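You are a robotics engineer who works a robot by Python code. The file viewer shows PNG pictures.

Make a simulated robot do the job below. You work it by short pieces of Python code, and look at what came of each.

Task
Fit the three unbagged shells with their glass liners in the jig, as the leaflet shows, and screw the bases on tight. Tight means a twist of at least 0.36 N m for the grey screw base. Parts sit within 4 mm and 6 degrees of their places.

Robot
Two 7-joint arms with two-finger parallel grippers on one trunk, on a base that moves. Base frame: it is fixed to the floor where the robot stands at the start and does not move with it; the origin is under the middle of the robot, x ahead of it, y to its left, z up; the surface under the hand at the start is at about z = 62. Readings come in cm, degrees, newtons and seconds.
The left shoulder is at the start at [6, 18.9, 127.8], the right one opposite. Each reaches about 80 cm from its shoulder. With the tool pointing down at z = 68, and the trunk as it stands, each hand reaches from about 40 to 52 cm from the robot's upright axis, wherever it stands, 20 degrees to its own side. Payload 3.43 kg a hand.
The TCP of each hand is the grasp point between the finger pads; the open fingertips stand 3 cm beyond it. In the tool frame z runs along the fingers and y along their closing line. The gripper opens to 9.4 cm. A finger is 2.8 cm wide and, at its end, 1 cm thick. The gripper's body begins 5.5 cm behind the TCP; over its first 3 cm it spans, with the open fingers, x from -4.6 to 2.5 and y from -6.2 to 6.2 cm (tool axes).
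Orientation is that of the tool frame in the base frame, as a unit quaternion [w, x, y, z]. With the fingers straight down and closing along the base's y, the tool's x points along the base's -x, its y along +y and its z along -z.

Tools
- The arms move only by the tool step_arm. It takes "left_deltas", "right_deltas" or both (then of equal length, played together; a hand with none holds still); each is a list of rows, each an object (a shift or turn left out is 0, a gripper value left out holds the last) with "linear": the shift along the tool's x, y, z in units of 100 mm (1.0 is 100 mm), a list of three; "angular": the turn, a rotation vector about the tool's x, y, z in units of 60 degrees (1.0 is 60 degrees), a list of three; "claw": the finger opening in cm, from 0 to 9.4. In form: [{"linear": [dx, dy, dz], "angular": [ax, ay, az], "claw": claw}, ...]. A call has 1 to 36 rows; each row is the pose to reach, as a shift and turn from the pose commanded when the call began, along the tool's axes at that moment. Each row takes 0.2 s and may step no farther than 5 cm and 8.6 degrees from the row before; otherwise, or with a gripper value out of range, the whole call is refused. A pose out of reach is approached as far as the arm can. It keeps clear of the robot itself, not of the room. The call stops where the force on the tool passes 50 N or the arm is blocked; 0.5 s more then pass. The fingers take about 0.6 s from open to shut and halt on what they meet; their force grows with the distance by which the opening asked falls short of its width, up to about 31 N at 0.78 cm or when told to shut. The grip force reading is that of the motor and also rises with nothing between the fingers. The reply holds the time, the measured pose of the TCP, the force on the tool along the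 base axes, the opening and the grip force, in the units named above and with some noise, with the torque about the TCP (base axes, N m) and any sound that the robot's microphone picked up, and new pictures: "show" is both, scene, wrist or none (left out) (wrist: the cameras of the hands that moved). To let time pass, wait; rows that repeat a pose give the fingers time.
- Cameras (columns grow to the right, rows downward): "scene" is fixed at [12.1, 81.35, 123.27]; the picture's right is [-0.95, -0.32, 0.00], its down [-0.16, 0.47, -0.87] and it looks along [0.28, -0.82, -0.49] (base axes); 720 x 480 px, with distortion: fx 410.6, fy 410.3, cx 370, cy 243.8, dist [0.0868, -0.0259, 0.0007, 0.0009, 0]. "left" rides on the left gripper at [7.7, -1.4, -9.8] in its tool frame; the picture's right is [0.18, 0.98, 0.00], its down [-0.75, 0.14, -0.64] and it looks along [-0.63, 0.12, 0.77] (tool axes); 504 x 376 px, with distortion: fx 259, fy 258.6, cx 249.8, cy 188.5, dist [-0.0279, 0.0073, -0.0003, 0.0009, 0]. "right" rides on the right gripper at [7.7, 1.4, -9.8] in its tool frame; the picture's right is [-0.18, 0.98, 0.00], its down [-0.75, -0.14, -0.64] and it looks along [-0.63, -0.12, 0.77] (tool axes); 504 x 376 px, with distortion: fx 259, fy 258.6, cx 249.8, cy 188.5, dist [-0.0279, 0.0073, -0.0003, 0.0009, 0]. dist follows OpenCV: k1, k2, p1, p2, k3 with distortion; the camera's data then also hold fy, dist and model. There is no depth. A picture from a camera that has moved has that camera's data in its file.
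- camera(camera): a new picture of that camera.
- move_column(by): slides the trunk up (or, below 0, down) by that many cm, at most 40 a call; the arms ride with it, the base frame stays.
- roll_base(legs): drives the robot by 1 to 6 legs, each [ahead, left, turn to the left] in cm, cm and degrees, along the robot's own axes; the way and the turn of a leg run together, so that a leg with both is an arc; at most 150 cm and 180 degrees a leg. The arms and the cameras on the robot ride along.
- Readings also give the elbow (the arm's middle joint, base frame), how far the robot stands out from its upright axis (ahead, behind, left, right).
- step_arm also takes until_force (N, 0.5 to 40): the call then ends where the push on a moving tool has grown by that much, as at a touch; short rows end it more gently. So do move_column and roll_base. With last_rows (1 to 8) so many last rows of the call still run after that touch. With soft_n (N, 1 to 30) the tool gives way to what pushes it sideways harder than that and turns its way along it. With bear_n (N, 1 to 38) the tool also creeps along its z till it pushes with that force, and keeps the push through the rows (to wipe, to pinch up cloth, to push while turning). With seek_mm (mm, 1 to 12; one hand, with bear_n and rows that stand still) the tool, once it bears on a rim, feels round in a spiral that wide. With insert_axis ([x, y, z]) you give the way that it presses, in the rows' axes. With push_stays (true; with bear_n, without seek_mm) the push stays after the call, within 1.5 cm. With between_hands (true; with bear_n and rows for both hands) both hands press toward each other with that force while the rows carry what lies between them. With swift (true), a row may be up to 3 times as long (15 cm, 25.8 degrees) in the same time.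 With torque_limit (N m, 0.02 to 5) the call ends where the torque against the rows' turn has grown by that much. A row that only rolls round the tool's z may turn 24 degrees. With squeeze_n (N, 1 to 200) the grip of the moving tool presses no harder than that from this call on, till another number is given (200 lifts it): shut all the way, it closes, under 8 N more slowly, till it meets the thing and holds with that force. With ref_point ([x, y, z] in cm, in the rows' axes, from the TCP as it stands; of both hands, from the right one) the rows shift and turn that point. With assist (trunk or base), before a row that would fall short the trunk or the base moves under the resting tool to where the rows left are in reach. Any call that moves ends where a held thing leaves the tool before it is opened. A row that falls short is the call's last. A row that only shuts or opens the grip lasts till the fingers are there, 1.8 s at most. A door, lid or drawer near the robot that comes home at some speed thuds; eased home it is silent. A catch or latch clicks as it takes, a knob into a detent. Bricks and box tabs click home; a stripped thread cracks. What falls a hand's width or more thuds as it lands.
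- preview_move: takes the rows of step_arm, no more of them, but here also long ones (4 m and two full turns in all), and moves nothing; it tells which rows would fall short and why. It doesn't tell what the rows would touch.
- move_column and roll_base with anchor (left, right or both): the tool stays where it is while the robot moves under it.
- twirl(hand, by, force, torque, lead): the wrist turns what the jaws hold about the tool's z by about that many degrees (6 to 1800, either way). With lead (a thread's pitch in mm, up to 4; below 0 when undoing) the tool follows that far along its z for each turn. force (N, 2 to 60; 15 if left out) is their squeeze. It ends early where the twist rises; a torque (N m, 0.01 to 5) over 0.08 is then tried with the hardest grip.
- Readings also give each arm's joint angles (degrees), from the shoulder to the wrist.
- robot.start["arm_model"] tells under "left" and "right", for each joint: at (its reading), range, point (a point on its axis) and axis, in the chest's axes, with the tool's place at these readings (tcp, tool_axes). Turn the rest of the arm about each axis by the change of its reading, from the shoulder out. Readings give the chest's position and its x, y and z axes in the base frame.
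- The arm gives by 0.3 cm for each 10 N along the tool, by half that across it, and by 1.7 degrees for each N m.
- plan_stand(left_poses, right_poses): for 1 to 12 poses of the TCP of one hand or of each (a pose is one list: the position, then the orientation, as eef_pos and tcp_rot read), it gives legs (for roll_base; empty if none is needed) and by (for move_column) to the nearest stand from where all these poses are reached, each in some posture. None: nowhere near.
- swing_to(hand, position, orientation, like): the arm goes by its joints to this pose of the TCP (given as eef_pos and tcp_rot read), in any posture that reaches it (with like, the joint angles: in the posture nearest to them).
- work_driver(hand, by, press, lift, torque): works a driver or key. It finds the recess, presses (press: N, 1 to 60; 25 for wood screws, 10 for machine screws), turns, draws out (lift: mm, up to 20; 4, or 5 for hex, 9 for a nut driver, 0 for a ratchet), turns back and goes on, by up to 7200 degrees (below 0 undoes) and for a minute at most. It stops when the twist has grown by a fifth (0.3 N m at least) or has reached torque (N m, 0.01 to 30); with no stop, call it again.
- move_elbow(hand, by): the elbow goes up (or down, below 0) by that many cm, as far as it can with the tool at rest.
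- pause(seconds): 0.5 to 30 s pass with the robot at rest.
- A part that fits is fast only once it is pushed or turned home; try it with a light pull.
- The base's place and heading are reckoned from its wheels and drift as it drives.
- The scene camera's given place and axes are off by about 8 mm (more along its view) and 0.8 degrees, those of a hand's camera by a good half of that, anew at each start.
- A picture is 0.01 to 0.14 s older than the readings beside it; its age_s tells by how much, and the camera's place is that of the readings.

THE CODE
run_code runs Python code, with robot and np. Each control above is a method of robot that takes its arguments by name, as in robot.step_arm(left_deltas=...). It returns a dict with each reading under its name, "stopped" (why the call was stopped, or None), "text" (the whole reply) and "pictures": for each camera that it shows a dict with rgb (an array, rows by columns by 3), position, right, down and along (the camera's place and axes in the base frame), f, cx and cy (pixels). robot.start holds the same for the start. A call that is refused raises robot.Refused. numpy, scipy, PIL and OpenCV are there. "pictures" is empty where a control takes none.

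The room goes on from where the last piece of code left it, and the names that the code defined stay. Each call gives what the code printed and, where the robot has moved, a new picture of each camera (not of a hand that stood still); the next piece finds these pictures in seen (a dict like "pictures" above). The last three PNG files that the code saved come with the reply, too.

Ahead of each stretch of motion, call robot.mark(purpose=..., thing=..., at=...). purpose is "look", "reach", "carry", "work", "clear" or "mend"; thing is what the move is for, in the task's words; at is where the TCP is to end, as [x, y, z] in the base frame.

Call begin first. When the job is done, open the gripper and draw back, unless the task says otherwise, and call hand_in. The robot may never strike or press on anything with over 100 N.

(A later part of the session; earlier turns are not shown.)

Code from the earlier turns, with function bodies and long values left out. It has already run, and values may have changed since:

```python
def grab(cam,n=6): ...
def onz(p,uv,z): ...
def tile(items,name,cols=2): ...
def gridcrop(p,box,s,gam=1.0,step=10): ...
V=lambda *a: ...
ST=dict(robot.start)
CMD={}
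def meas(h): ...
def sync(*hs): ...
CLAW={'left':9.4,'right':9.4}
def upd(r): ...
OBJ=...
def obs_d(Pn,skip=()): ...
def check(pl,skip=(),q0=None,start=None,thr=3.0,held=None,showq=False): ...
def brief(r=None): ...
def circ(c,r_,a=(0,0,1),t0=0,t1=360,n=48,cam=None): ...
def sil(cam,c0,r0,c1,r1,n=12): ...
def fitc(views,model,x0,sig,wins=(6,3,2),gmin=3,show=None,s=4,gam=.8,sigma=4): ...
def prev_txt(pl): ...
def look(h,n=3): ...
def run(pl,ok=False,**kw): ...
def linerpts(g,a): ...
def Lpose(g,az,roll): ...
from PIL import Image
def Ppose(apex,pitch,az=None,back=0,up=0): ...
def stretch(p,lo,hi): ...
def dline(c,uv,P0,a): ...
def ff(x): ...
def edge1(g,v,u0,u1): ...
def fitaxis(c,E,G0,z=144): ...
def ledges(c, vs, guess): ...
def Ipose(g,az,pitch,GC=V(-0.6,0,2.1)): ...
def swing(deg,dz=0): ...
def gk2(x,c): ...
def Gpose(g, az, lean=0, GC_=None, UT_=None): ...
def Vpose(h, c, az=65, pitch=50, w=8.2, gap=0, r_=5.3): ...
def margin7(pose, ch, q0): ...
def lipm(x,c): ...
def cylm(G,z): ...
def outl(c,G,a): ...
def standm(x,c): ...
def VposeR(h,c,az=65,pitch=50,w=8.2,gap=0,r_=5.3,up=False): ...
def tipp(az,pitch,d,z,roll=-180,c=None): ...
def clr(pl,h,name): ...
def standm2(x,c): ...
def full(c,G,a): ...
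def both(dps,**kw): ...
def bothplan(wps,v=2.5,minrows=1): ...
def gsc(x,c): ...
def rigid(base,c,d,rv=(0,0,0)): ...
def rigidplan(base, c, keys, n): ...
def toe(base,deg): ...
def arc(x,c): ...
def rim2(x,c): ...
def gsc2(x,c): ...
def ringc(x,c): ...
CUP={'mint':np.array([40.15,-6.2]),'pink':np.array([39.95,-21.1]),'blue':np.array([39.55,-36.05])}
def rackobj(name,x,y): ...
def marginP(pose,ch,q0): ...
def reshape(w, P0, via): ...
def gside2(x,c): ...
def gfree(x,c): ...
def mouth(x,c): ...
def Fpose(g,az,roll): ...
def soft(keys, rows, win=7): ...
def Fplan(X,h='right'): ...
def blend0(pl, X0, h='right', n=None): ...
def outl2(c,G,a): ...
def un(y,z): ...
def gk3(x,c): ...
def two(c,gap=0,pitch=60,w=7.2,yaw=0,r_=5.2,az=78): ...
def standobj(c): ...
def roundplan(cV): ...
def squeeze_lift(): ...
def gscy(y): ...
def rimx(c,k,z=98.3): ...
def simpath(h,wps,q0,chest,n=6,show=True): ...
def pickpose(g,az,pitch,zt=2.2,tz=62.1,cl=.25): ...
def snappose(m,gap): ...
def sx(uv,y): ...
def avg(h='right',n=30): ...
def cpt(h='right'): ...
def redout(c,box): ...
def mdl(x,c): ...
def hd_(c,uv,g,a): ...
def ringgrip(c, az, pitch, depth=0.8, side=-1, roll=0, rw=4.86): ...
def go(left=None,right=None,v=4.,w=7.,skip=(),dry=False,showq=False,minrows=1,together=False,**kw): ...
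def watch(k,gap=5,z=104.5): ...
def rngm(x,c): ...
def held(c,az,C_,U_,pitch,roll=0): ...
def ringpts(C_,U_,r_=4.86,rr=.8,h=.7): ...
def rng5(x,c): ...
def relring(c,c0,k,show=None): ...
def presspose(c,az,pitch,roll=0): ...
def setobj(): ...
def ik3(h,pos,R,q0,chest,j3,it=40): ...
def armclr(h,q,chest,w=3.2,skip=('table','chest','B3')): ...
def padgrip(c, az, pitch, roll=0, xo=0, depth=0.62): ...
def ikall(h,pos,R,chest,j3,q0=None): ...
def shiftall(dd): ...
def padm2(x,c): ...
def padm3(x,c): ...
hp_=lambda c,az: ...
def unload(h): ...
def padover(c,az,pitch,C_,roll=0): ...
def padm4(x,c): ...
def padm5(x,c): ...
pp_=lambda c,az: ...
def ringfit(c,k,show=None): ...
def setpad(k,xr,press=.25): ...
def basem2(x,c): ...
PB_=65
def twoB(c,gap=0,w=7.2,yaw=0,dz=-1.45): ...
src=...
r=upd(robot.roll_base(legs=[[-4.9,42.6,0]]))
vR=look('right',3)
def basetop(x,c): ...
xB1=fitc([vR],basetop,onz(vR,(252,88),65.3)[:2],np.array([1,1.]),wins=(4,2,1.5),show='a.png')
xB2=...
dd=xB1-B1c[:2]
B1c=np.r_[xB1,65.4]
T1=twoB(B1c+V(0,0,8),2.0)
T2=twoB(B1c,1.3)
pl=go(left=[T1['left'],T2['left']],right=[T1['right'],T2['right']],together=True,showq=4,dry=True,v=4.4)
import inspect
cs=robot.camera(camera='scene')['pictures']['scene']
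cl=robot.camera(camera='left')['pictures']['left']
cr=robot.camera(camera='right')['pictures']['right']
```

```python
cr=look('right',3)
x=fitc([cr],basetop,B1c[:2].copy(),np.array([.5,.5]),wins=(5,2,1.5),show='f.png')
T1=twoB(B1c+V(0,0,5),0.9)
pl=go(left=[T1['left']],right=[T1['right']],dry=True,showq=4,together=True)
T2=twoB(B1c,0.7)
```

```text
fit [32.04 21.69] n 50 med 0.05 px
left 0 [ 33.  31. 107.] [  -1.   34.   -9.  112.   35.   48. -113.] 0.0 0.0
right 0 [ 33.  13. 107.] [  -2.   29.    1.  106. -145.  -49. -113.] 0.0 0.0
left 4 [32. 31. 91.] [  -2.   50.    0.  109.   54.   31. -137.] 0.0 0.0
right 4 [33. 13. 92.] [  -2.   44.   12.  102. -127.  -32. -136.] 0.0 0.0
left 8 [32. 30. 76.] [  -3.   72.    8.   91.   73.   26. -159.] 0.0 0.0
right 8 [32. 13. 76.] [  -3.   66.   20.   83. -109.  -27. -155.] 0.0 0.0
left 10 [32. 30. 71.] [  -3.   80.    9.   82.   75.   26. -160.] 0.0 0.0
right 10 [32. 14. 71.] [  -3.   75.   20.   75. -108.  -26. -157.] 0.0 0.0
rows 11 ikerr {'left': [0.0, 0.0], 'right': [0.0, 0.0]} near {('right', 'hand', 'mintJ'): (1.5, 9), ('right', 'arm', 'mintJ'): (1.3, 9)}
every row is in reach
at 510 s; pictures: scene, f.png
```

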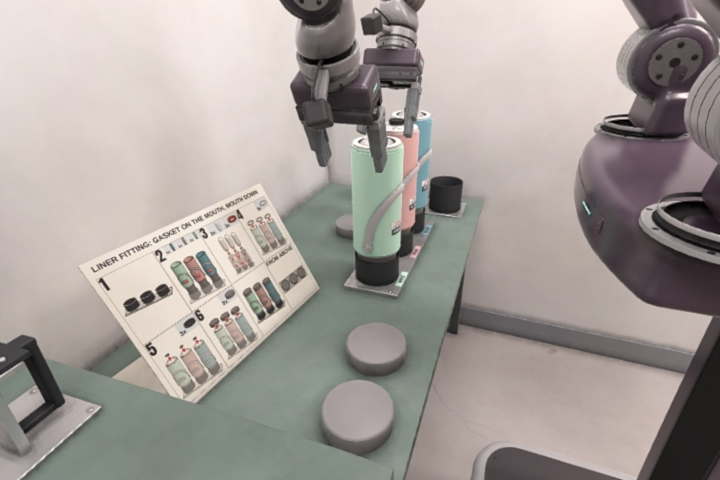

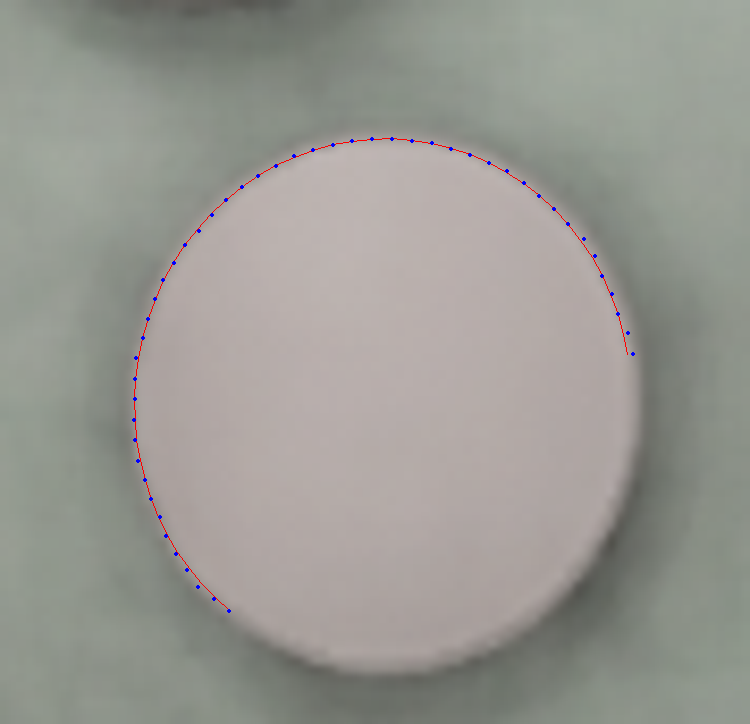

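```python
robot.mark(purpose='reach',thing='first grey screw base',at=[float(v) for v in T2['left'][0]])
T1=twoB(B1c+V(0,0,3.5),0.9)
r=go(left=[T1['left']],right=[T1['right']],v=3.2,together=True)
cl=look('left',3); cr=look('right',3)
x=fitc([cr],basetop,B1c[:2].copy(),np.array([.5,.5]),wins=(8,3,1.5),show='f.png')
tile([Image.fromarray(c['rgb']).resize((756,564),Image.BICUBIC) for c in (cl,cr)],'h.png')
```

```text
rows 14 ikerr {'left': [0.0, 0.0], 'right': [0.0, 0.0]} near {('right', 'hand', 'mintJ'): (1.4, 11), ('right', 'arm', 'mintJ'): (1.2, 11), ('left', 'hand', 'B2'): (2.2, 13), ('left', 'hand', 'B1'): (2.2, 13), ('right', 'hand', 'B1'): (2.2, 13)}
every row is in reach
t 513.9 stopped None
  left [32.13 29.88 69.76] dcmd [0.08 0.06 0.21] 0.3deg F [-0.2, 0.8, 0.7] T [-0.04, 0.05, 0.0] w 7.25 0.0 q [-2, 82, 10, 79, 75, 26, -161]
  right [32.06 13.64 69.65] dcmd [0.01 0.07 0.1 ] 0.4deg F [0.5, 0.8, 1.2] T [-0.01, 0.0, -0.03] w 7.17 0.1 q [-4, 76, 22, 71, -109, -26, -155]
  > left joints allow a turn about the tool's z of: [10.0, -330.0]
  > right joints allow a turn about the tool's z of: [330.0, -50.0]
  > stops so far: 1
fit [31.93 21.45] n 16 med 0.02 px
at 514 s; pictures: scene, right, left, f.png, h.png
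```

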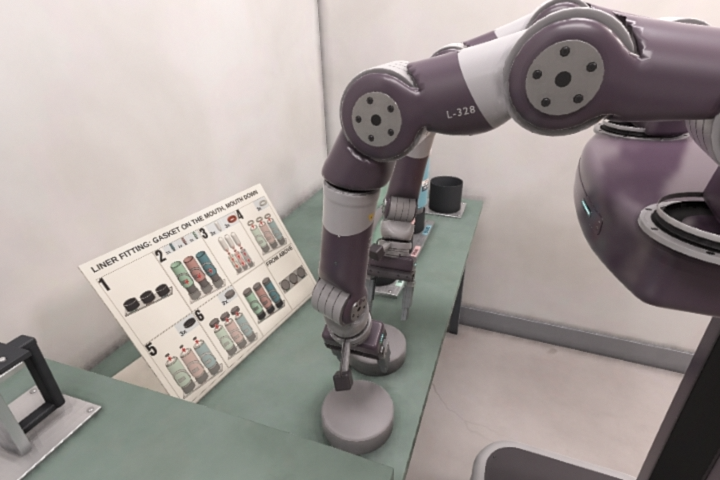

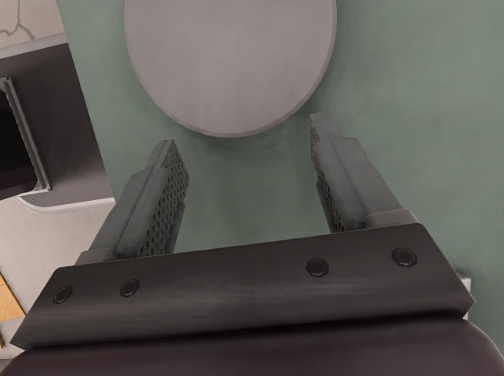

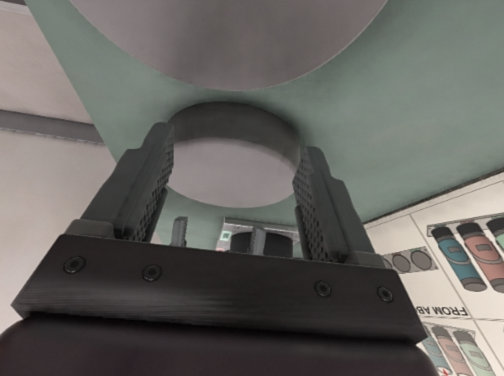

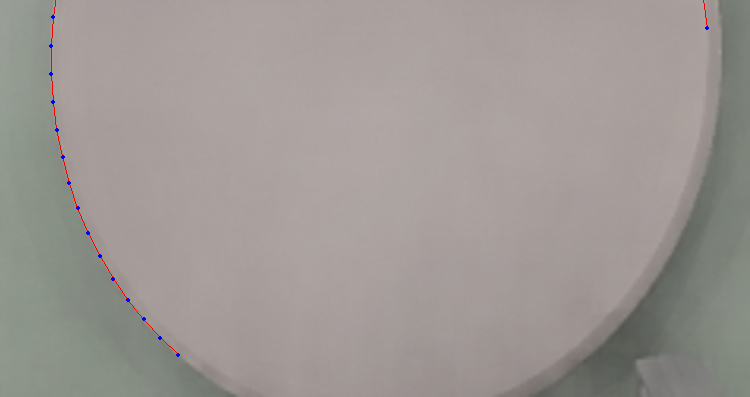

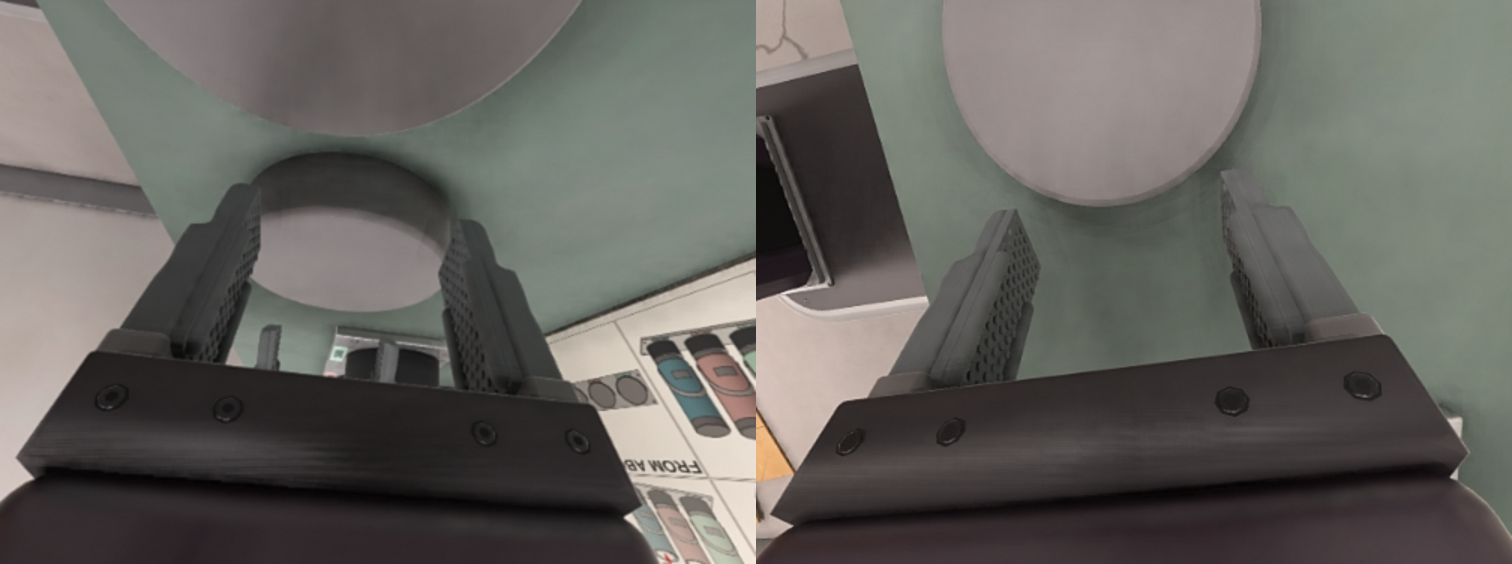

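```python
def bm3(x,c):
    if c['position'][1]>x[1]+10:  # left camera
        return [circ(V(x[0],x[1],x[3]),x[2]-.25,cam=c,t0=125,t1=235,n=30),circ(V(x[0],x[1],62.0),x[2],cam=c,t0=-45,t1=45,n=30)]
    t=np.radians(np.linspace(-190,10,60)); return [np.c_[x[0]+x[2]*np.cos(t),x[1]+x[2]*np.sin(t),0*t+x[3]-.25]]
x=fitc([cr,cl],bm3,V(32.05,21.7,5.95,65.4) if False else np.array([32.05,21.7,5.95,65.4]),np.array([.5,.5,.2,.3]),wins=(6,3,1.5),show='f.png')
```

```text
fit [32.03 21.51  6.04 65.39] n 116 med 0.01 px
at 514 s; pictures: f.png
```

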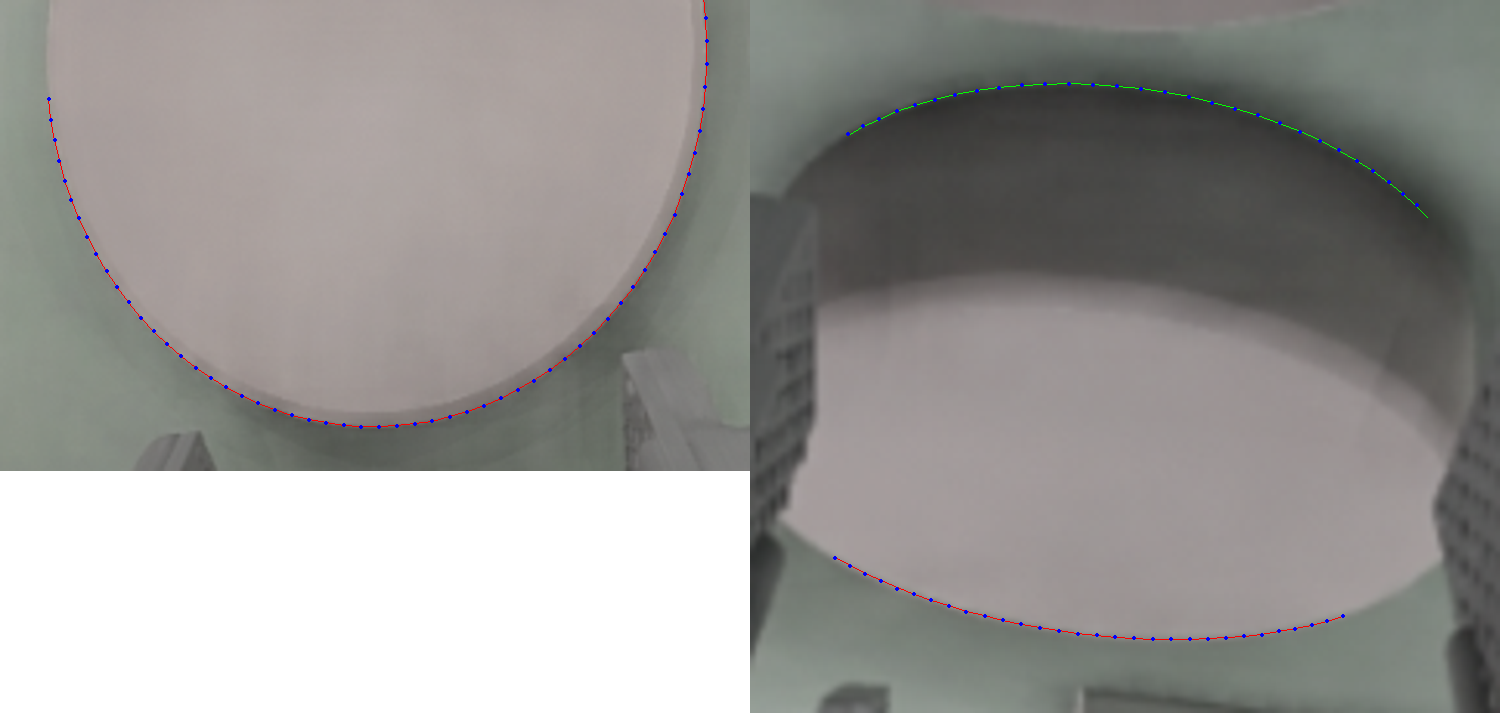

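```python
B1c=V(32.03,21.51,65.4)
def twoB(c,gap=0,w=7.2,yaw=0,dz=-1.45): return two(np.array(c,float)+V(0,0,dz),gap,PB_,w,yaw,6.03,90)
def keyplan(keys,w=None): return {h:(np.array([k[h][0] for k in keys]),np.array([k[h][1] for k in keys]),np.array([k[h][2] if len(k[h])>2 else CLAW[h] for k in keys],float)) for h in keys[0]}
keys=[twoB(B1c+V(0,0,z),g) for z,g in((3.0,.8),(2.2,.7),(1.3,.6),(.5,.55),(.05,.45),(-.1,.25),(-.1,.05),(-.1,-.1),(-.1,-.2),(-.1,-.2))]
pl=keyplan(keys); check(pl,skip=('B1',)); print(prev_txt(pl))
r=run(pl)
```

```text
rows 10 ikerr {'left': [0.0, 0.0], 'right': [0.0, 0.0]} near {('left', 'hand', 'B2'): (1.3, 4), ('right', 'hand', 'mintJ'): (1.4, 0), ('right', 'arm', 'mintJ'): (1.2, 0), ('left', 'hand', 'table'): (0.8, 5), ('right', 'hand', 'table'): (0.8, 5)}
every row is in reach
t 515.9 stopped None
  left [31.9  28.97 65.97] dcmd [-0.13  0.34  0.02] 0.5deg F [-0.5, 7.1, 0.3] T [0.14, -0.03, 0.0] w 7.27 0.1 q [-4, 89, 10, 72, 75, 26, -158]
  right [31.96 14.13 65.83] dcmd [-0.07 -0.26 -0.12] 0.5deg F [-0.2, -5.9, 1.4] T [-0.06, 0.03, -0.01] w 7.21 1.2 q [-5, 84, 21, 64, -108, -26, -155]
  > left joints allow a turn about the tool's z of: [50.0, -330.0]
  > right joints allow a turn about the tool's z of: [330.0, -50.0]
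  > stops so far: 1
at 516 s; pictures: scene, right, left
```

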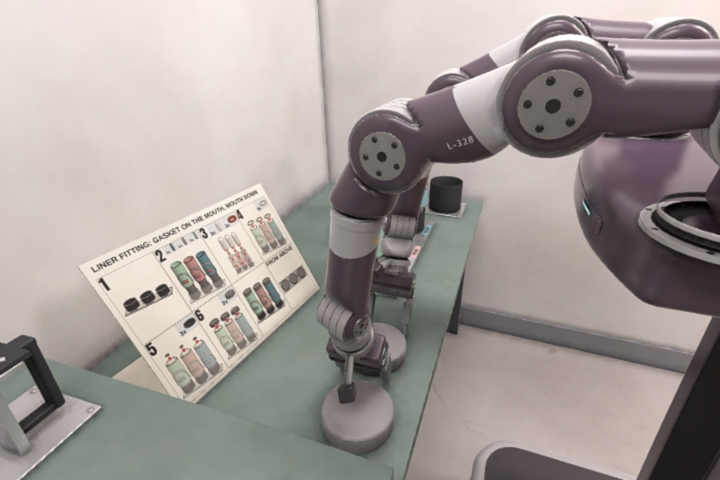

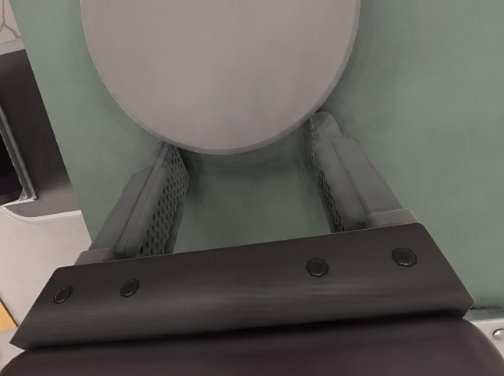

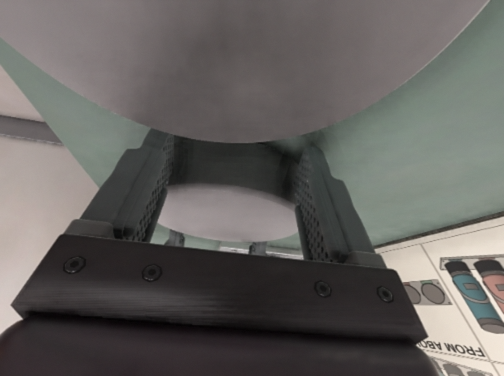

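```python
robot.mark(purpose='carry',thing='first grey screw base',at=[40.7,2.3,104.0])
cV=B1c+V(0,0,-1.45)
B0={h:CMD[h] for h in CMD}
keys=[B0]*5+[rigid(B0,cV,(0,0,z)) for z in(.15,.5,1.1,1.9,2.6,3.0,3.0,3.0)]
pl=keyplan(keys)
r=run(pl,between_hands=True,bear_n=18,ok=True)
cl=look('left',3); cr=look('right',3)
```

```text
t 518.7 stopped None
  left [31.92 28.78 68.88] dcmd [ 0.02 -0.19 -0.09] 0.8deg F [-1.0, 17.4, -0.6] T [0.4, -0.04, -0.05] w 7.3 1.8 q [-5, 82, 12, 77, 77, 25, -160]
  right [31.9  14.25 68.79] dcmd [-0.06  0.12 -0.04] 0.7deg F [-0.5, -17.4, 0.3] T [-0.42, 0.0, 0.05] w 7.26 1.5 q [-5, 77, 23, 69, -107, -25, -156]
  > left_mean force: [0.34, 17.93, -0.2]
  > right_mean force: [0.01, -17.95, -0.14]
  > left joints allow a turn about the tool's z of: [50.0, -330.0]
  > right joints allow a turn about the tool's z of: [330.0, -50.0]
  > stops so far: 1
at 519 s; pictures: scene, right, left
```

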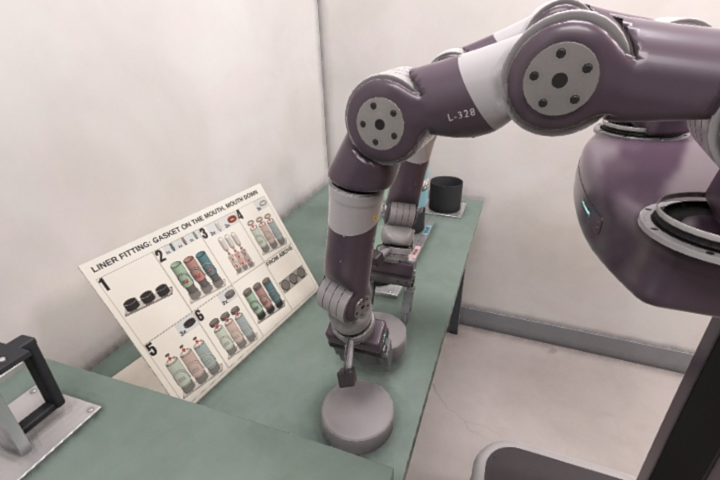

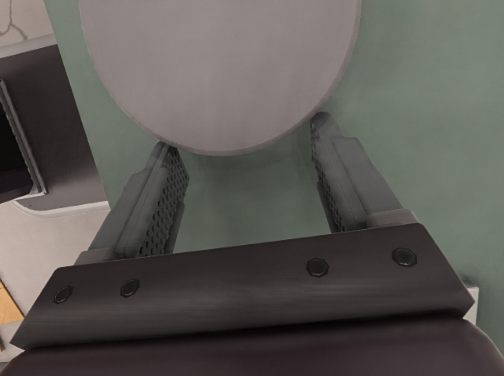

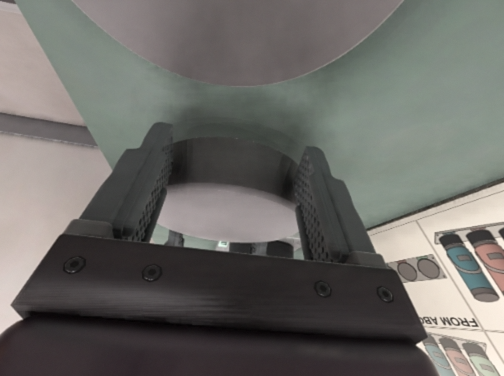

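```python
def hb():
    # base centre (top) from the two hands
    return (meas('left')[0]+meas('right')[0])/2+HOFF
HOFF=B1c+V(0,0,2.93)-(meas('left')[0]+meas('right')[0])/2; HOFF[:2]=0; print(HOFF,hb())
B0={h:CMD[h] for h in CMD}
pl=rigidplan(B0,hb(),[((0,.6,6),(0,0,0)),((0,.6,37.8),(0,0,0))],16)
check(pl,skip=('B1',),showq=5); print(prev_txt(pl))
r=run(pl,between_hands=True,bear_n=18,ok=True)
print(hb(),ST['chest position'],[ (k,ST[k]) for k in ST if 'base' in k or 'robot' in k or 'trunk' in k])
```

```text
[ 0.   0.  -0.5] [31.91 21.52 68.33]
left 0 [32. 29. 69.] [  -5.   81.   12.   78.   76.   25. -159.] 0.0 0.0
right 0 [32. 14. 69.] [  -5.   77.   23.   70. -108.  -25. -155.] 0.0 0.0
left 5 [32. 29. 82.] [  -4.   59.   12.   97.   68.   26. -151.] 0.0 0.0
right 5 [32. 15. 82.] [  -5.   53.   23.   89. -114.  -26. -148.] 0.0 0.0
left 10 [32. 29. 96.] [  -4.   41.    3.  110.   47.   33. -127.] 0.0 0.0
right 10 [32. 15. 96.] [  -5.   36.   12.  105. -133.  -34. -126.] 0.0 0.0
left 15 [ 32.  29. 107.] [  -4.   30.   -5.  112.   34.   46. -110.] 0.0 0.0
right 15 [ 32.  15. 107.] [  -5.   26.    4.  107. -145.  -46. -109.] 0.0 0.0
rows 16 ikerr {'left': [0.0, 0.0], 'right': [0.0, 0.0]} near {('right', 'hand', 'mintJ'): (2.5, 0), ('right', 'arm', 'mintJ'): (2.3, 0)}
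every row is in reach
t 522.4 stopped None
  left [ 32.08  29.43 106.58] dcmd [ 0.16  0.05 -0.1 ] 0.3deg F [1.0, 16.8, -0.5] T [0.38, 0.02, 0.05] w 7.32 2.0 q [-4, 28, -1, 110, 34, 46, -111]
  right [ 31.99  14.73 106.65] dcmd [ 0.09 -0.12  0.06] 0.2deg F [-0.2, -17.0, -0.4] T [-0.38, -0.08, 0.07] w 7.24 2.4 q [-6, 25, 6, 106, -145, -46, -109]
  > left joints allow a turn about the tool's z of: [60.0, -280.0]
  > right joints allow a turn about the tool's z of: [280.0, -60.0]
  > stops so far: 1
[ 32.03  22.08 106.11] [-12.81, 21.63, 116.42] [('trunk travel left (down, up)', [-73.6, 25.4]), ('robot x, y, heading', [-13.17, 21.66, -0.1])]
at 523 s; pictures: scene, right, left
```

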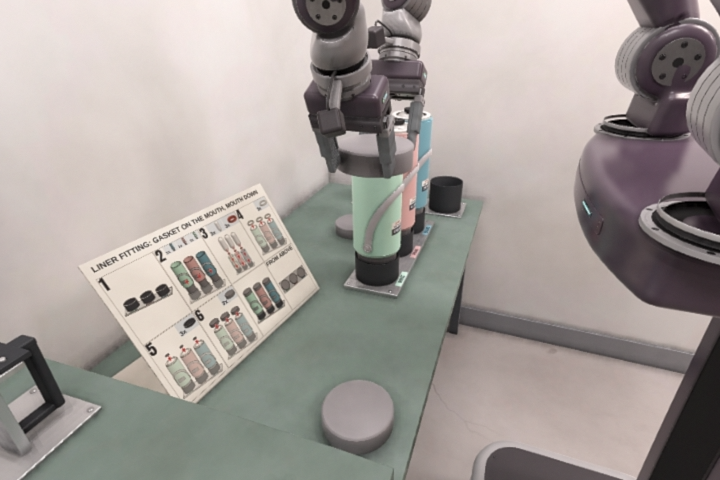

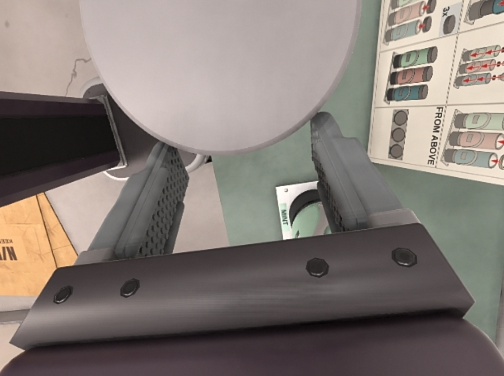

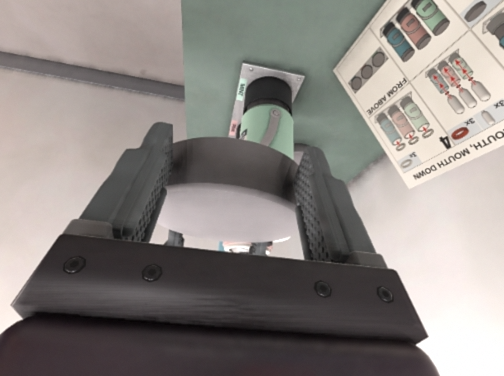

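```python
def drive(dx,dy):
    x0=np.array(ST['robot x, y, heading']); a=np.radians(x0[2])
    r=upd(robot.roll_base(legs=[[float(dx*np.cos(a)+dy*np.sin(a)),float(-dx*np.sin(a)+dy*np.cos(a)),float(-x0[2])]])); sync(); brief(); print(ST['robot x, y, heading'],ST['chest position']); return r
d=CUP['mint']+np.array([0,5.0])-hb()[:2]; print(d)
r=drive(*d)
cl=look('left',3); cr=look('right',3); print(hb())
tile([Image.fromarray(c['rgb']).resize((756,564),Image.BICUBIC) for c in (cl,cr)],'h.png')
```

```text
[  8.69 -22.22]
t 531.5 stopped None
  left [ 40.73   7.39 106.69] dcmd [0. 0. 0.] 0.0deg F [1.0, 15.5, 0.4] T [0.32, 0.04, -0.03] w 7.32 2.5 q [-4, 28, -1, 110, 34, 46, -111]
  right [ 40.68  -7.32 106.58] dcmd [0. 0. 0.] 0.0deg F [-0.5, -14.8, 0.0] T [-0.36, -0.03, 0.0] w 7.25 2.6 q [-6, 25, 6, 106, -145, -46, -109]
  > stops so far: 1
[-3.8, -0.56, 0.2] [-4.14, -0.72, 116.35]
[ 40.7    0.03 106.13]
at 532 s; pictures: scene, right, left, h.png
```

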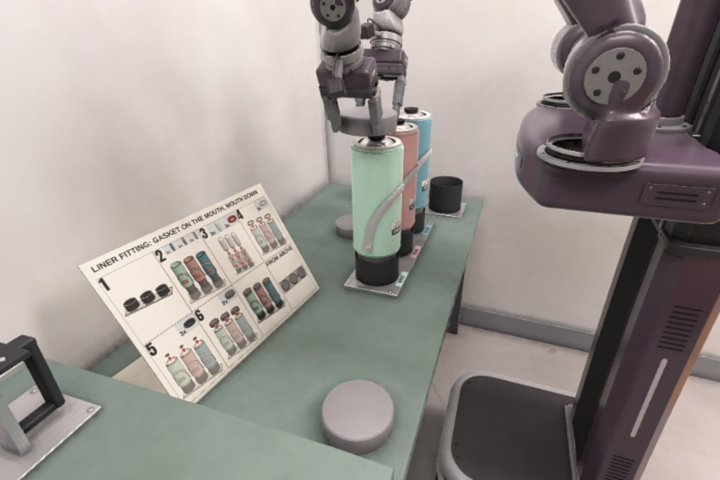

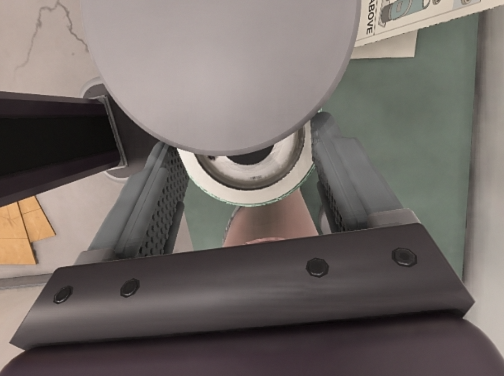

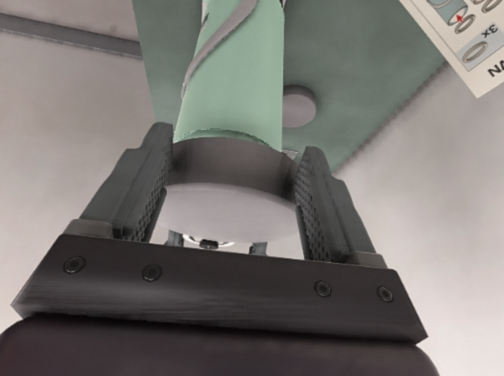

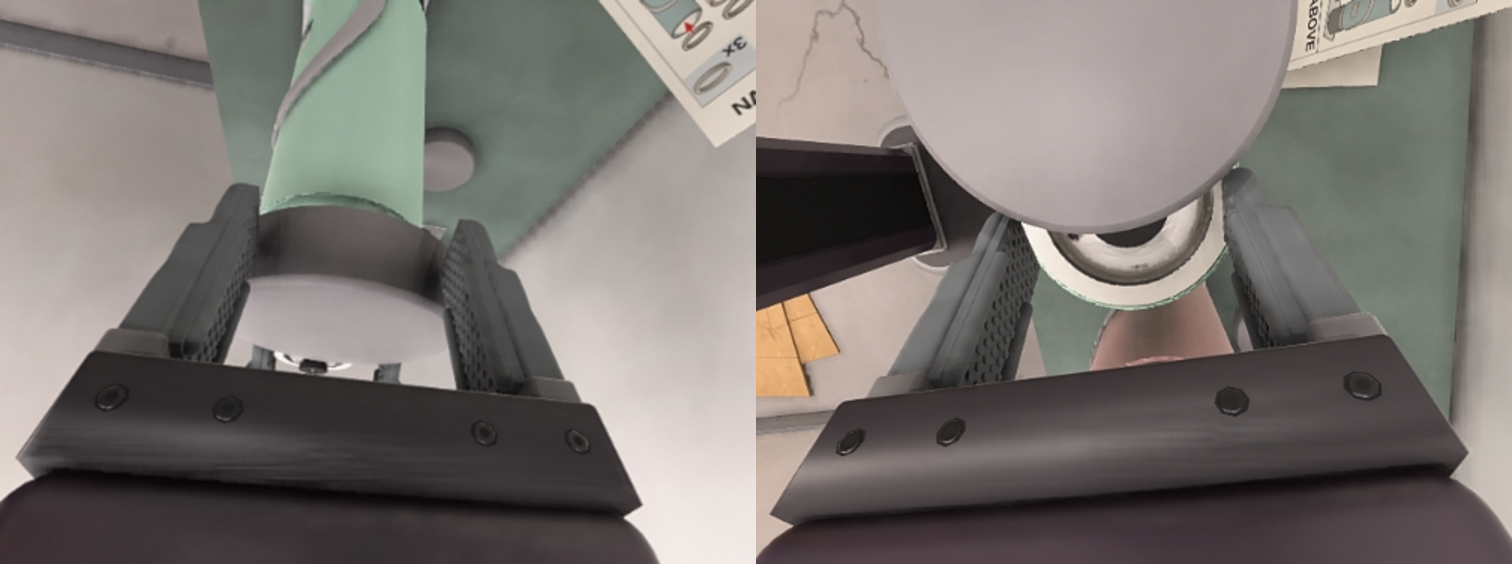

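```python
def arc(c,r_,t0,t1,n=40):
    t=np.radians(np.linspace(t0,t1,n)); return np.c_[c[0]+r_*np.cos(t),c[1]+r_*np.sin(t),0*t+c[2]]
def ringR(x,c): return [arc(V(x[0],x[1],x[2]),5.44,-140,-45),arc(V(x[0],x[1],x[2]),4.28,-150,-35)]
xr=fitc([cr],ringR,np.r_[CUP['mint'],98.75],np.array([.6,.6,.05]),wins=(7,3,1.5),show='f1.png')
def baseR(x,c): return [arc(V(x[0],x[1],x[2]-.25),6.04,-170,-10,60)]
xb=fitc([cr],baseR,hb(),np.array([.4,.4,.05]),wins=(5,3,1.5),show='f2.png')
def shellL(x,c): return sil(c,V(x[0],x[1],90),5.9,V(x[0],x[1],96.5),5.95,10)+[circ(V(x[0],x[1],x[2]),5.95,cam=c,t0=-40,t1=40,n=30)]
xs=fitc([cl],shellL,np.r_[xr[:2],97.6],np.array([.5,.5,.1]),wins=(5,3,1.5),show='f3.png')
def baseL(x,c): return [circ(V(x[0],x[1],x[2]),5.79,cam=c,t0=125,t1=235,n=30),circ(V(x[0],x[1],x[2]-3.4),6.04,cam=c,t0=-35,t1=35,n=30)]
xl=fitc([cl],baseL,hb(),np.array([.4,.4,.2]),wins=(4,2,1.5))
```

```text
fit [40.42 -5.64 98.73] n 77 med 0.39 px
fit [ 40.7   -0.07 106.09] n 50 med 0.03 px
fit [40.43 -5.36 97.79] n 46 med 0.13 px
fit [ 40.8    0.11 106.12] n 57 med 0.11 px
at 532 s; pictures: f1.png, f2.png, f3.png
```

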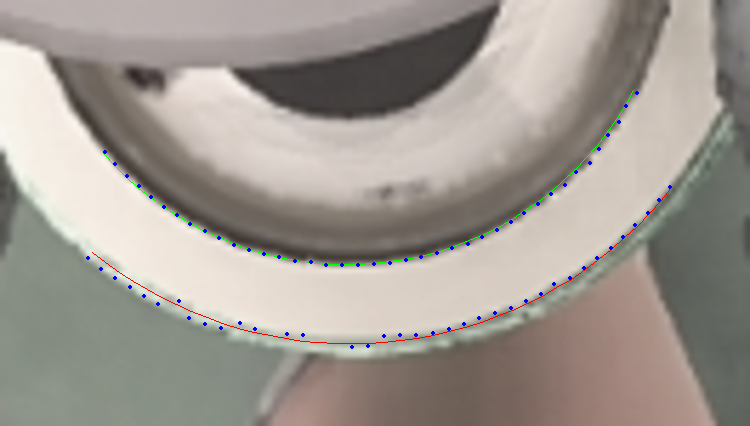

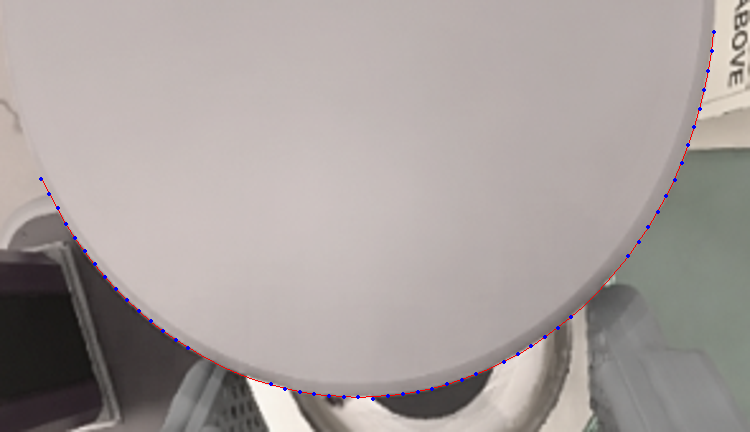

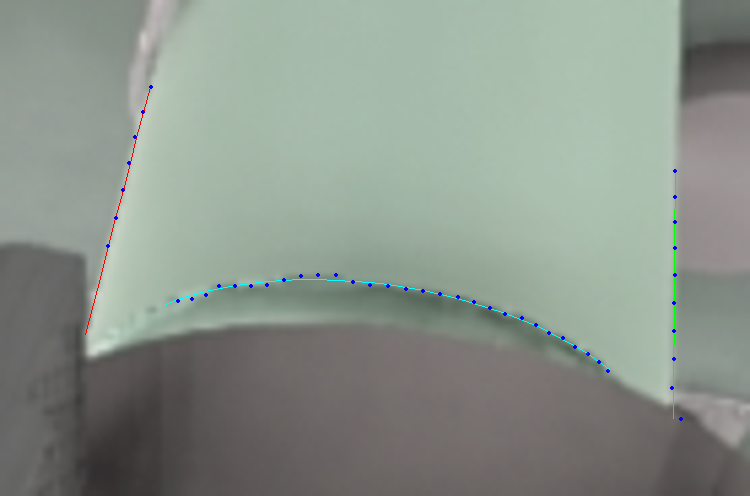

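```python
dd=V(-.32,-5.5,0); tgt=hb()+dd; shiftall(np.r_[tgt[:2]-CUP['mint'],0]); print(CUP)
B0={h:CMD[h] for h in CMD}; dz=102.3-hb()[2]
pl=rigidplan(B0,hb(),[(dd*.6,(0,0,0)),(dd*.97+V(0,0,-1.6),(0,0,0)),(dd+V(0,0,dz),(0,0,0))],9)
check(pl,skip=('B1','mintJ')); print(prev_txt(pl))
r=run(pl,between_hands=True,bear_n=16,ok=True); print(hb())
cl=look('left',3); cr=look('right',3)
xs=fitc([cl],shellL,np.r_[CUP['mint'],97.7],np.array([.5,.5,.1]),wins=(5,3,1.5),show='f3.png')
xl=fitc([cl],baseL,hb(),np.array([.4,.4,.2]),wins=(4,2,1.5),show='f2.png')
```

```text
{'mint': array([40.38, -5.46]), 'pink': array([ 39.95, -20.77]), 'blue': array([ 39.59, -35.46])}
rows 9 ikerr {'left': [0.0, 0.0], 'right': [0.0, 0.0]} near {('right', 'hand', 'pinkJ'): (3.0, 8)}
every row is in reach
t 533.7 stopped None
  left [ 40.49   1.72 102.85] dcmd [ 0.08 -0.17 -0.01] 0.3deg F [0.7, 15.3, -0.9] T [0.3, 0.05, 0.03] w 7.32 2.1 q [-12, 32, 2, 109, 40, 39, -110]
  right [ 40.56 -12.85 102.69] dcmd [ 0.2  -0.03 -0.06] 0.1deg F [-1.0, -15.2, -0.5] T [-0.31, -0.02, 0.09] w 7.25 1.7 q [2, 27, 10, 106, -143, -44, -121]
  > left joints allow a turn about the tool's z of: [60.0, -280.0]
  > right joints allow a turn about the tool's z of: [290.0, -50.0]
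  > stops so far: 1
[ 40.53  -5.56 102.27]
fit [40.54 -5.58 97.76] n 44 med 0.08 px
fit [ 40.55  -5.33 102.29] n 59 med 0.09 px
at 534 s; pictures: scene, right, left, f3.png, f2.png
```

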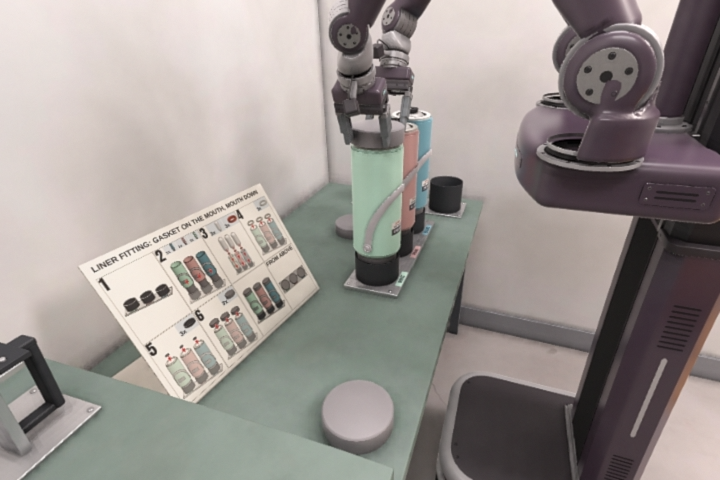

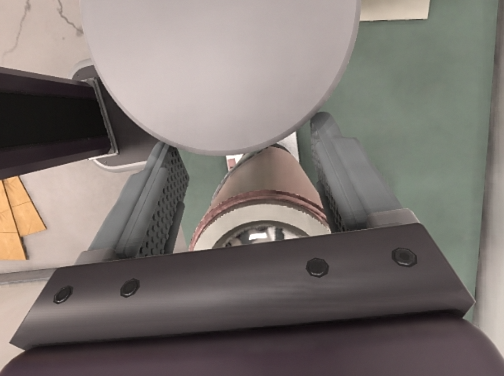

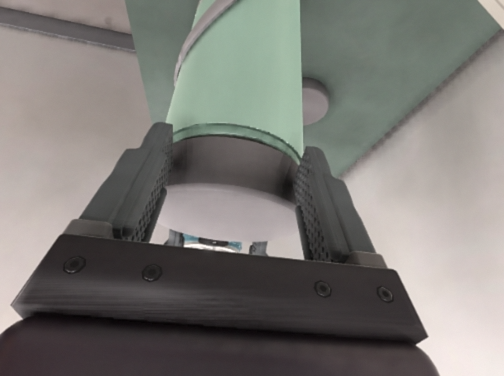

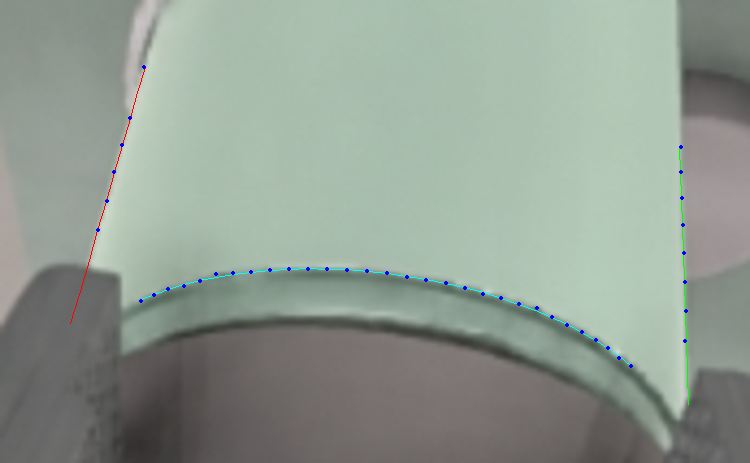

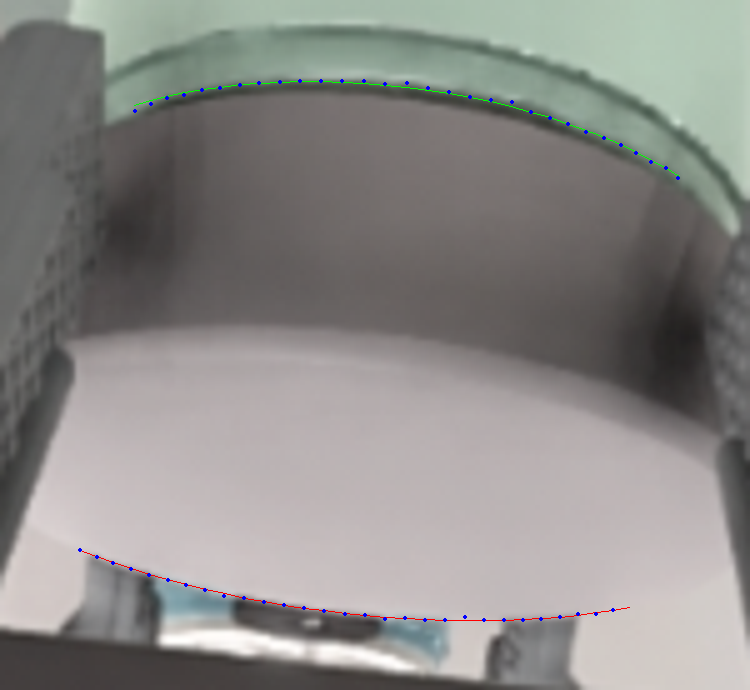

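```python
B0={h:CMD[h] for h in CMD}
keys=[rigid(B0,hb(),(0,y,z)) for y,z in((-.08,-.15),(-.12,-.35),(-.12,-.55),(-.12,-.75),(-.12,-.9),(-.12,-.9),(-.12,-.9),(-.12,-.9))]
r=run(keyplan(keys),between_hands=True,bear_n=16,ok=True); print(hb())
cl=look('left',3)
xs=fitc([cl],shellL,np.r_[CUP['mint'],97.7],np.array([.5,.5,.1]),wins=(5,3,1.5))
xl=fitc([cl],baseL,hb(),np.array([.4,.4,.2]),wins=(4,2,1.5),show='f2.png')
```

```text
t 535.5 stopped None
  left [ 40.53   1.58 102.09] dcmd [ 0.04 -0.02  0.14] 0.3deg F [0.0, 16.6, 1.7] T [0.29, 0.07, -0.08] w 7.33 2.5 q [-12, 33, 3, 109, 41, 38, -111]
  right [ 40.52 -12.84 101.91] dcmd [-0.04  0.13  0.12] 0.2deg F [1.2, -14.2, 1.2] T [-0.29, 0.05, 0.0] w 7.23 1.9 q [2, 28, 11, 106, -142, -43, -122]
  > left_mean force: [0.1, 16.49, 1.65]
  > right_mean force: [-0.07, -15.59, 1.2]
  > left joints allow a turn about the tool's z of: [60.0, -280.0]
  > right joints allow a turn about the tool's z of: [290.0, -50.0]
  > stops so far: 1
[ 40.53  -5.63 101.5 ]
fit [40.54 -5.48 97.87] n 43 med 0.09 px
fit [ 40.54  -5.19 101.58] n 56 med 0.07 px
at 535 s; pictures: scene, right, left, f2.png
```

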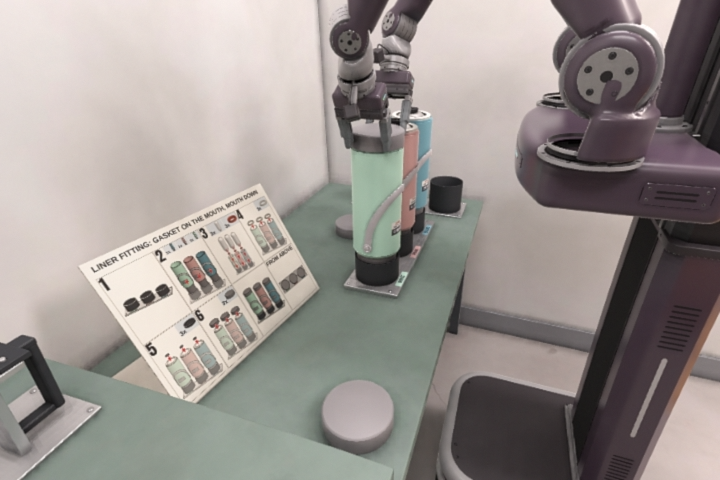

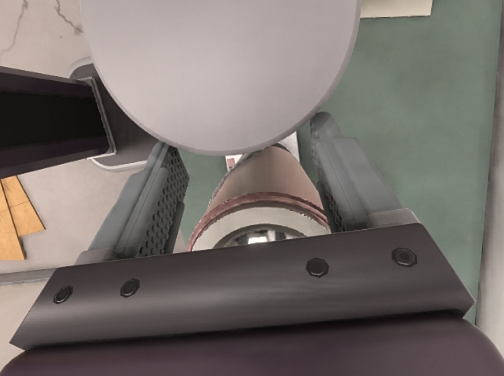

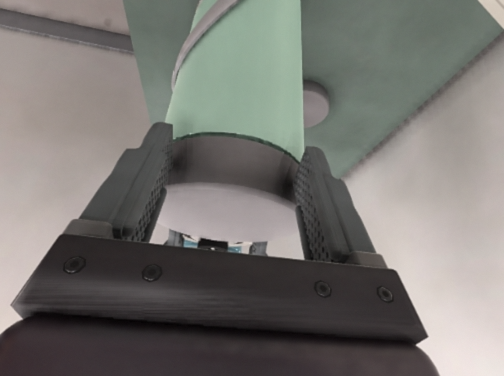

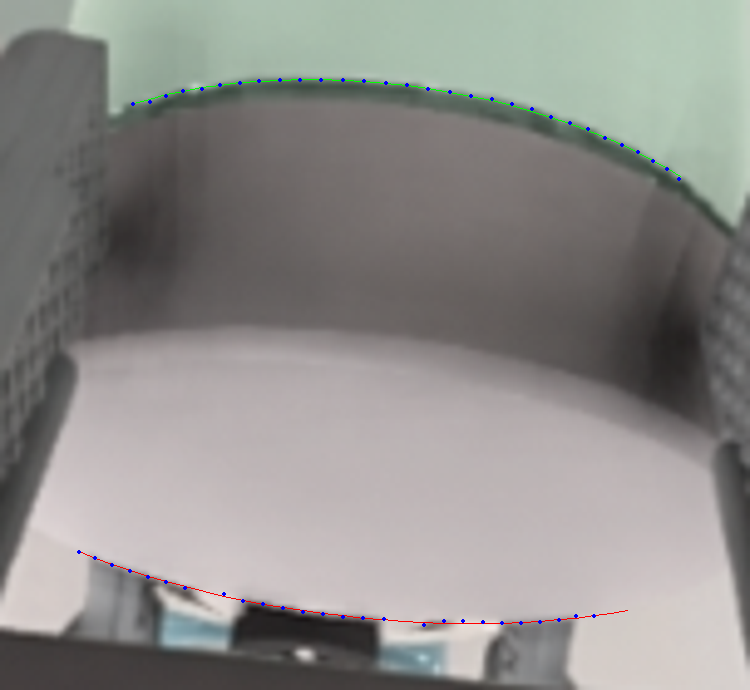

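```python
B0={h:CMD[h] for h in CMD}
for a in (-30,-45,-60,30,45):
    pl=rigidplan(B0,hb(),[((0,0,-.2),(0,0,a))],int(abs(a)/5)+2)
    print(a); q=check(pl,skip=('B1','mintJ')); print({h:q[h].round(0) for h in q}); print(prev_txt(pl))
```

```text
-30
rows 8 ikerr {'left': [0.5, 1.8], 'right': [0.0, 0.0]} near {('right', 'hand', 'pinkJ'): (0.9, 7)}
{'left': array([ -13.,   48.,   -7.,   93.,   28.,   55., -125.]), 'right': array([  -0.,   16.,   17.,  121., -121.,  -24., -114.])}
left hand would fall short: row 7, 8 (row 7: joint 6 at its end (1 is at the shoulder); short by 0.4 cm and 3.0 degrees; another posture of the arm reaches the last pose; with assist the robot looks for a place from which the rows
-45
rows 11 ikerr {'left': [1.7, 6.9], 'right': [0.0, 0.0]} near {('right', 'hand', 'pinkJ'): (0.9, 7)}
{'left': array([ -15.,   56.,  -19.,   96.,   25.,   55., -134.]), 'right': array([  -6.,    9.,   22.,  125., -105.,  -16., -112.])}
left hand would fall short: row 7, 8, 9, 10, 11 (row 7: joint 6 at its end (1 is at the shoulder); short by 0.6 cm and 4.0 degrees; another posture of the arm reaches the last pose; with assist the robot looks for a place from whi
-60
rows 14 ikerr {'left': [2.9, 11.2], 'right': [0.0, 0.0]} near {('right', 'hand', 'pinkJ'): (0.9, 6)}
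{'left': array([ -18.,   51.,   -6.,   87.,   21.,   55., -143.]), 'right': array([ -13.,    2.,   30.,  124.,  -88.,   -7., -107.])}
left hand would fall short: row 7, 8, 9, 10, 11, 12, 13, 14 (row 7: joint 6 at its end (1 is at the shoulder); short by 0.6 cm and 4.0 degrees; another posture of the arm reaches the last pose; with assist the robot looks for a pl
30
rows 8 ikerr {'left': [0.0, 0.0], 'right': [0.0, 0.0]} near {('right', 'hand', 'pinkJ'): (0.8, 6)}
{'left': array([-19.,  23.,   8., 122.,  62.,  18., -99.]), 'right': array([  -0.,   42.,    5.,   87., -156.,  -61., -134.])}
every row is in reach
45
rows 11 ikerr {'left': [0.0, 0.0], 'right': [0.0, 0.0]} near {('right', 'hand', 'pinkJ'): (0.9, 6)}
{'left': array([-25.,  19.,  11., 125.,  75.,   8., -93.]), 'right': array([  -3.,   49.,    1.,   78., -161.,  -70., -142.])}
every row is in reach
at 535 s; pictures: scene
```

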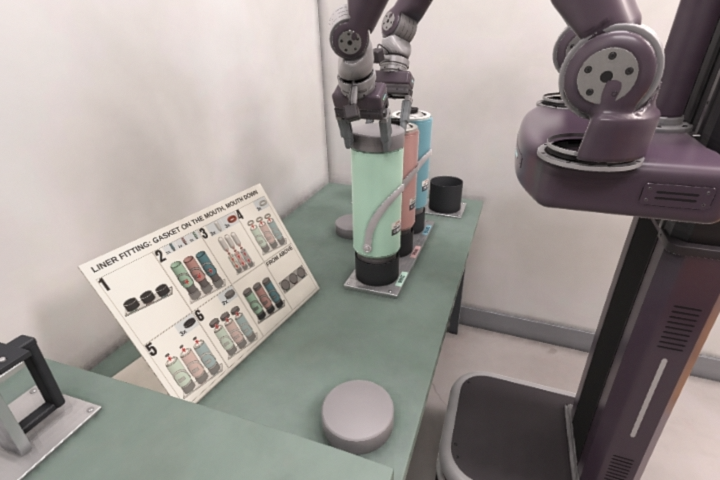

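```python
S0=grab('scene',6); L0=look('left',3)
def twist():
    c=hb(); return sum(np.array(ST[h+'_torque'])[2]+np.cross(meas(h)[0]-c,np.array(ST.get(h+'_mean force',ST[h+'_wrist_force'])))[2]/100 for h in CMD)
robot.mark(purpose='work',thing='first grey screw base',at=[float(v) for v in rigid(B0,hb(),(0,0,-.2),(0,0,-18))['left'][0]])
pl=rigidplan(B0,hb(),[((0,0,-.25),(0,0,-2)),((0,0,-.28),(0,0,-18))],8)
pl={h:(np.r_[P,[P[-1]]*2],np.r_[R,[R[-1]]*2],np.r_[c,c[-2:]]) for h,(P,R,c) in pl.items()}
t=prev_txt(pl); print(t); assert 'every row' in t
r=run(pl,between_hands=True,bear_n=16,ok=True); print(hb(),twist())
S1=grab('scene',6); L1=look('left',3)
tile([gridcrop(S,(335,100,445,300),4) for S in(S0,S1)],'f.png')
```

```text
every row is in reach
t 537.6 stopped None
  left [ 42.78   1.15 102.07] dcmd [ 0.02 -0.08  0.26] 0.3deg F [3.1, 16.1, 5.6] T [0.31, 0.15, -0.26] w 7.37 2.8 q [-12, 40, 0, 96, 32, 50, -119]
  right [ 38.18 -12.61 101.92] dcmd [-0.11 -0.12  0.29] 0.7deg F [-1.4, -14.1, 5.5] T [-0.19, -0.03, -0.08] w 7.31 3.2 q [2, 20, 15, 116, -130, -31, -118]
  > left_mean force: [2.84, 16.18, 6.61]
  > right_mean force: [-1.68, -14.67, 6.15]
  > left joints allow a turn about the tool's z of: [50.0, -290.0]
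  > right joints allow a turn about the tool's z of: [290.0, -60.0]
  > stops so far: 1
[ 40.48  -5.73 101.49] 0.05857400000000018
at 538 s; pictures: scene, right, left, f.png
```

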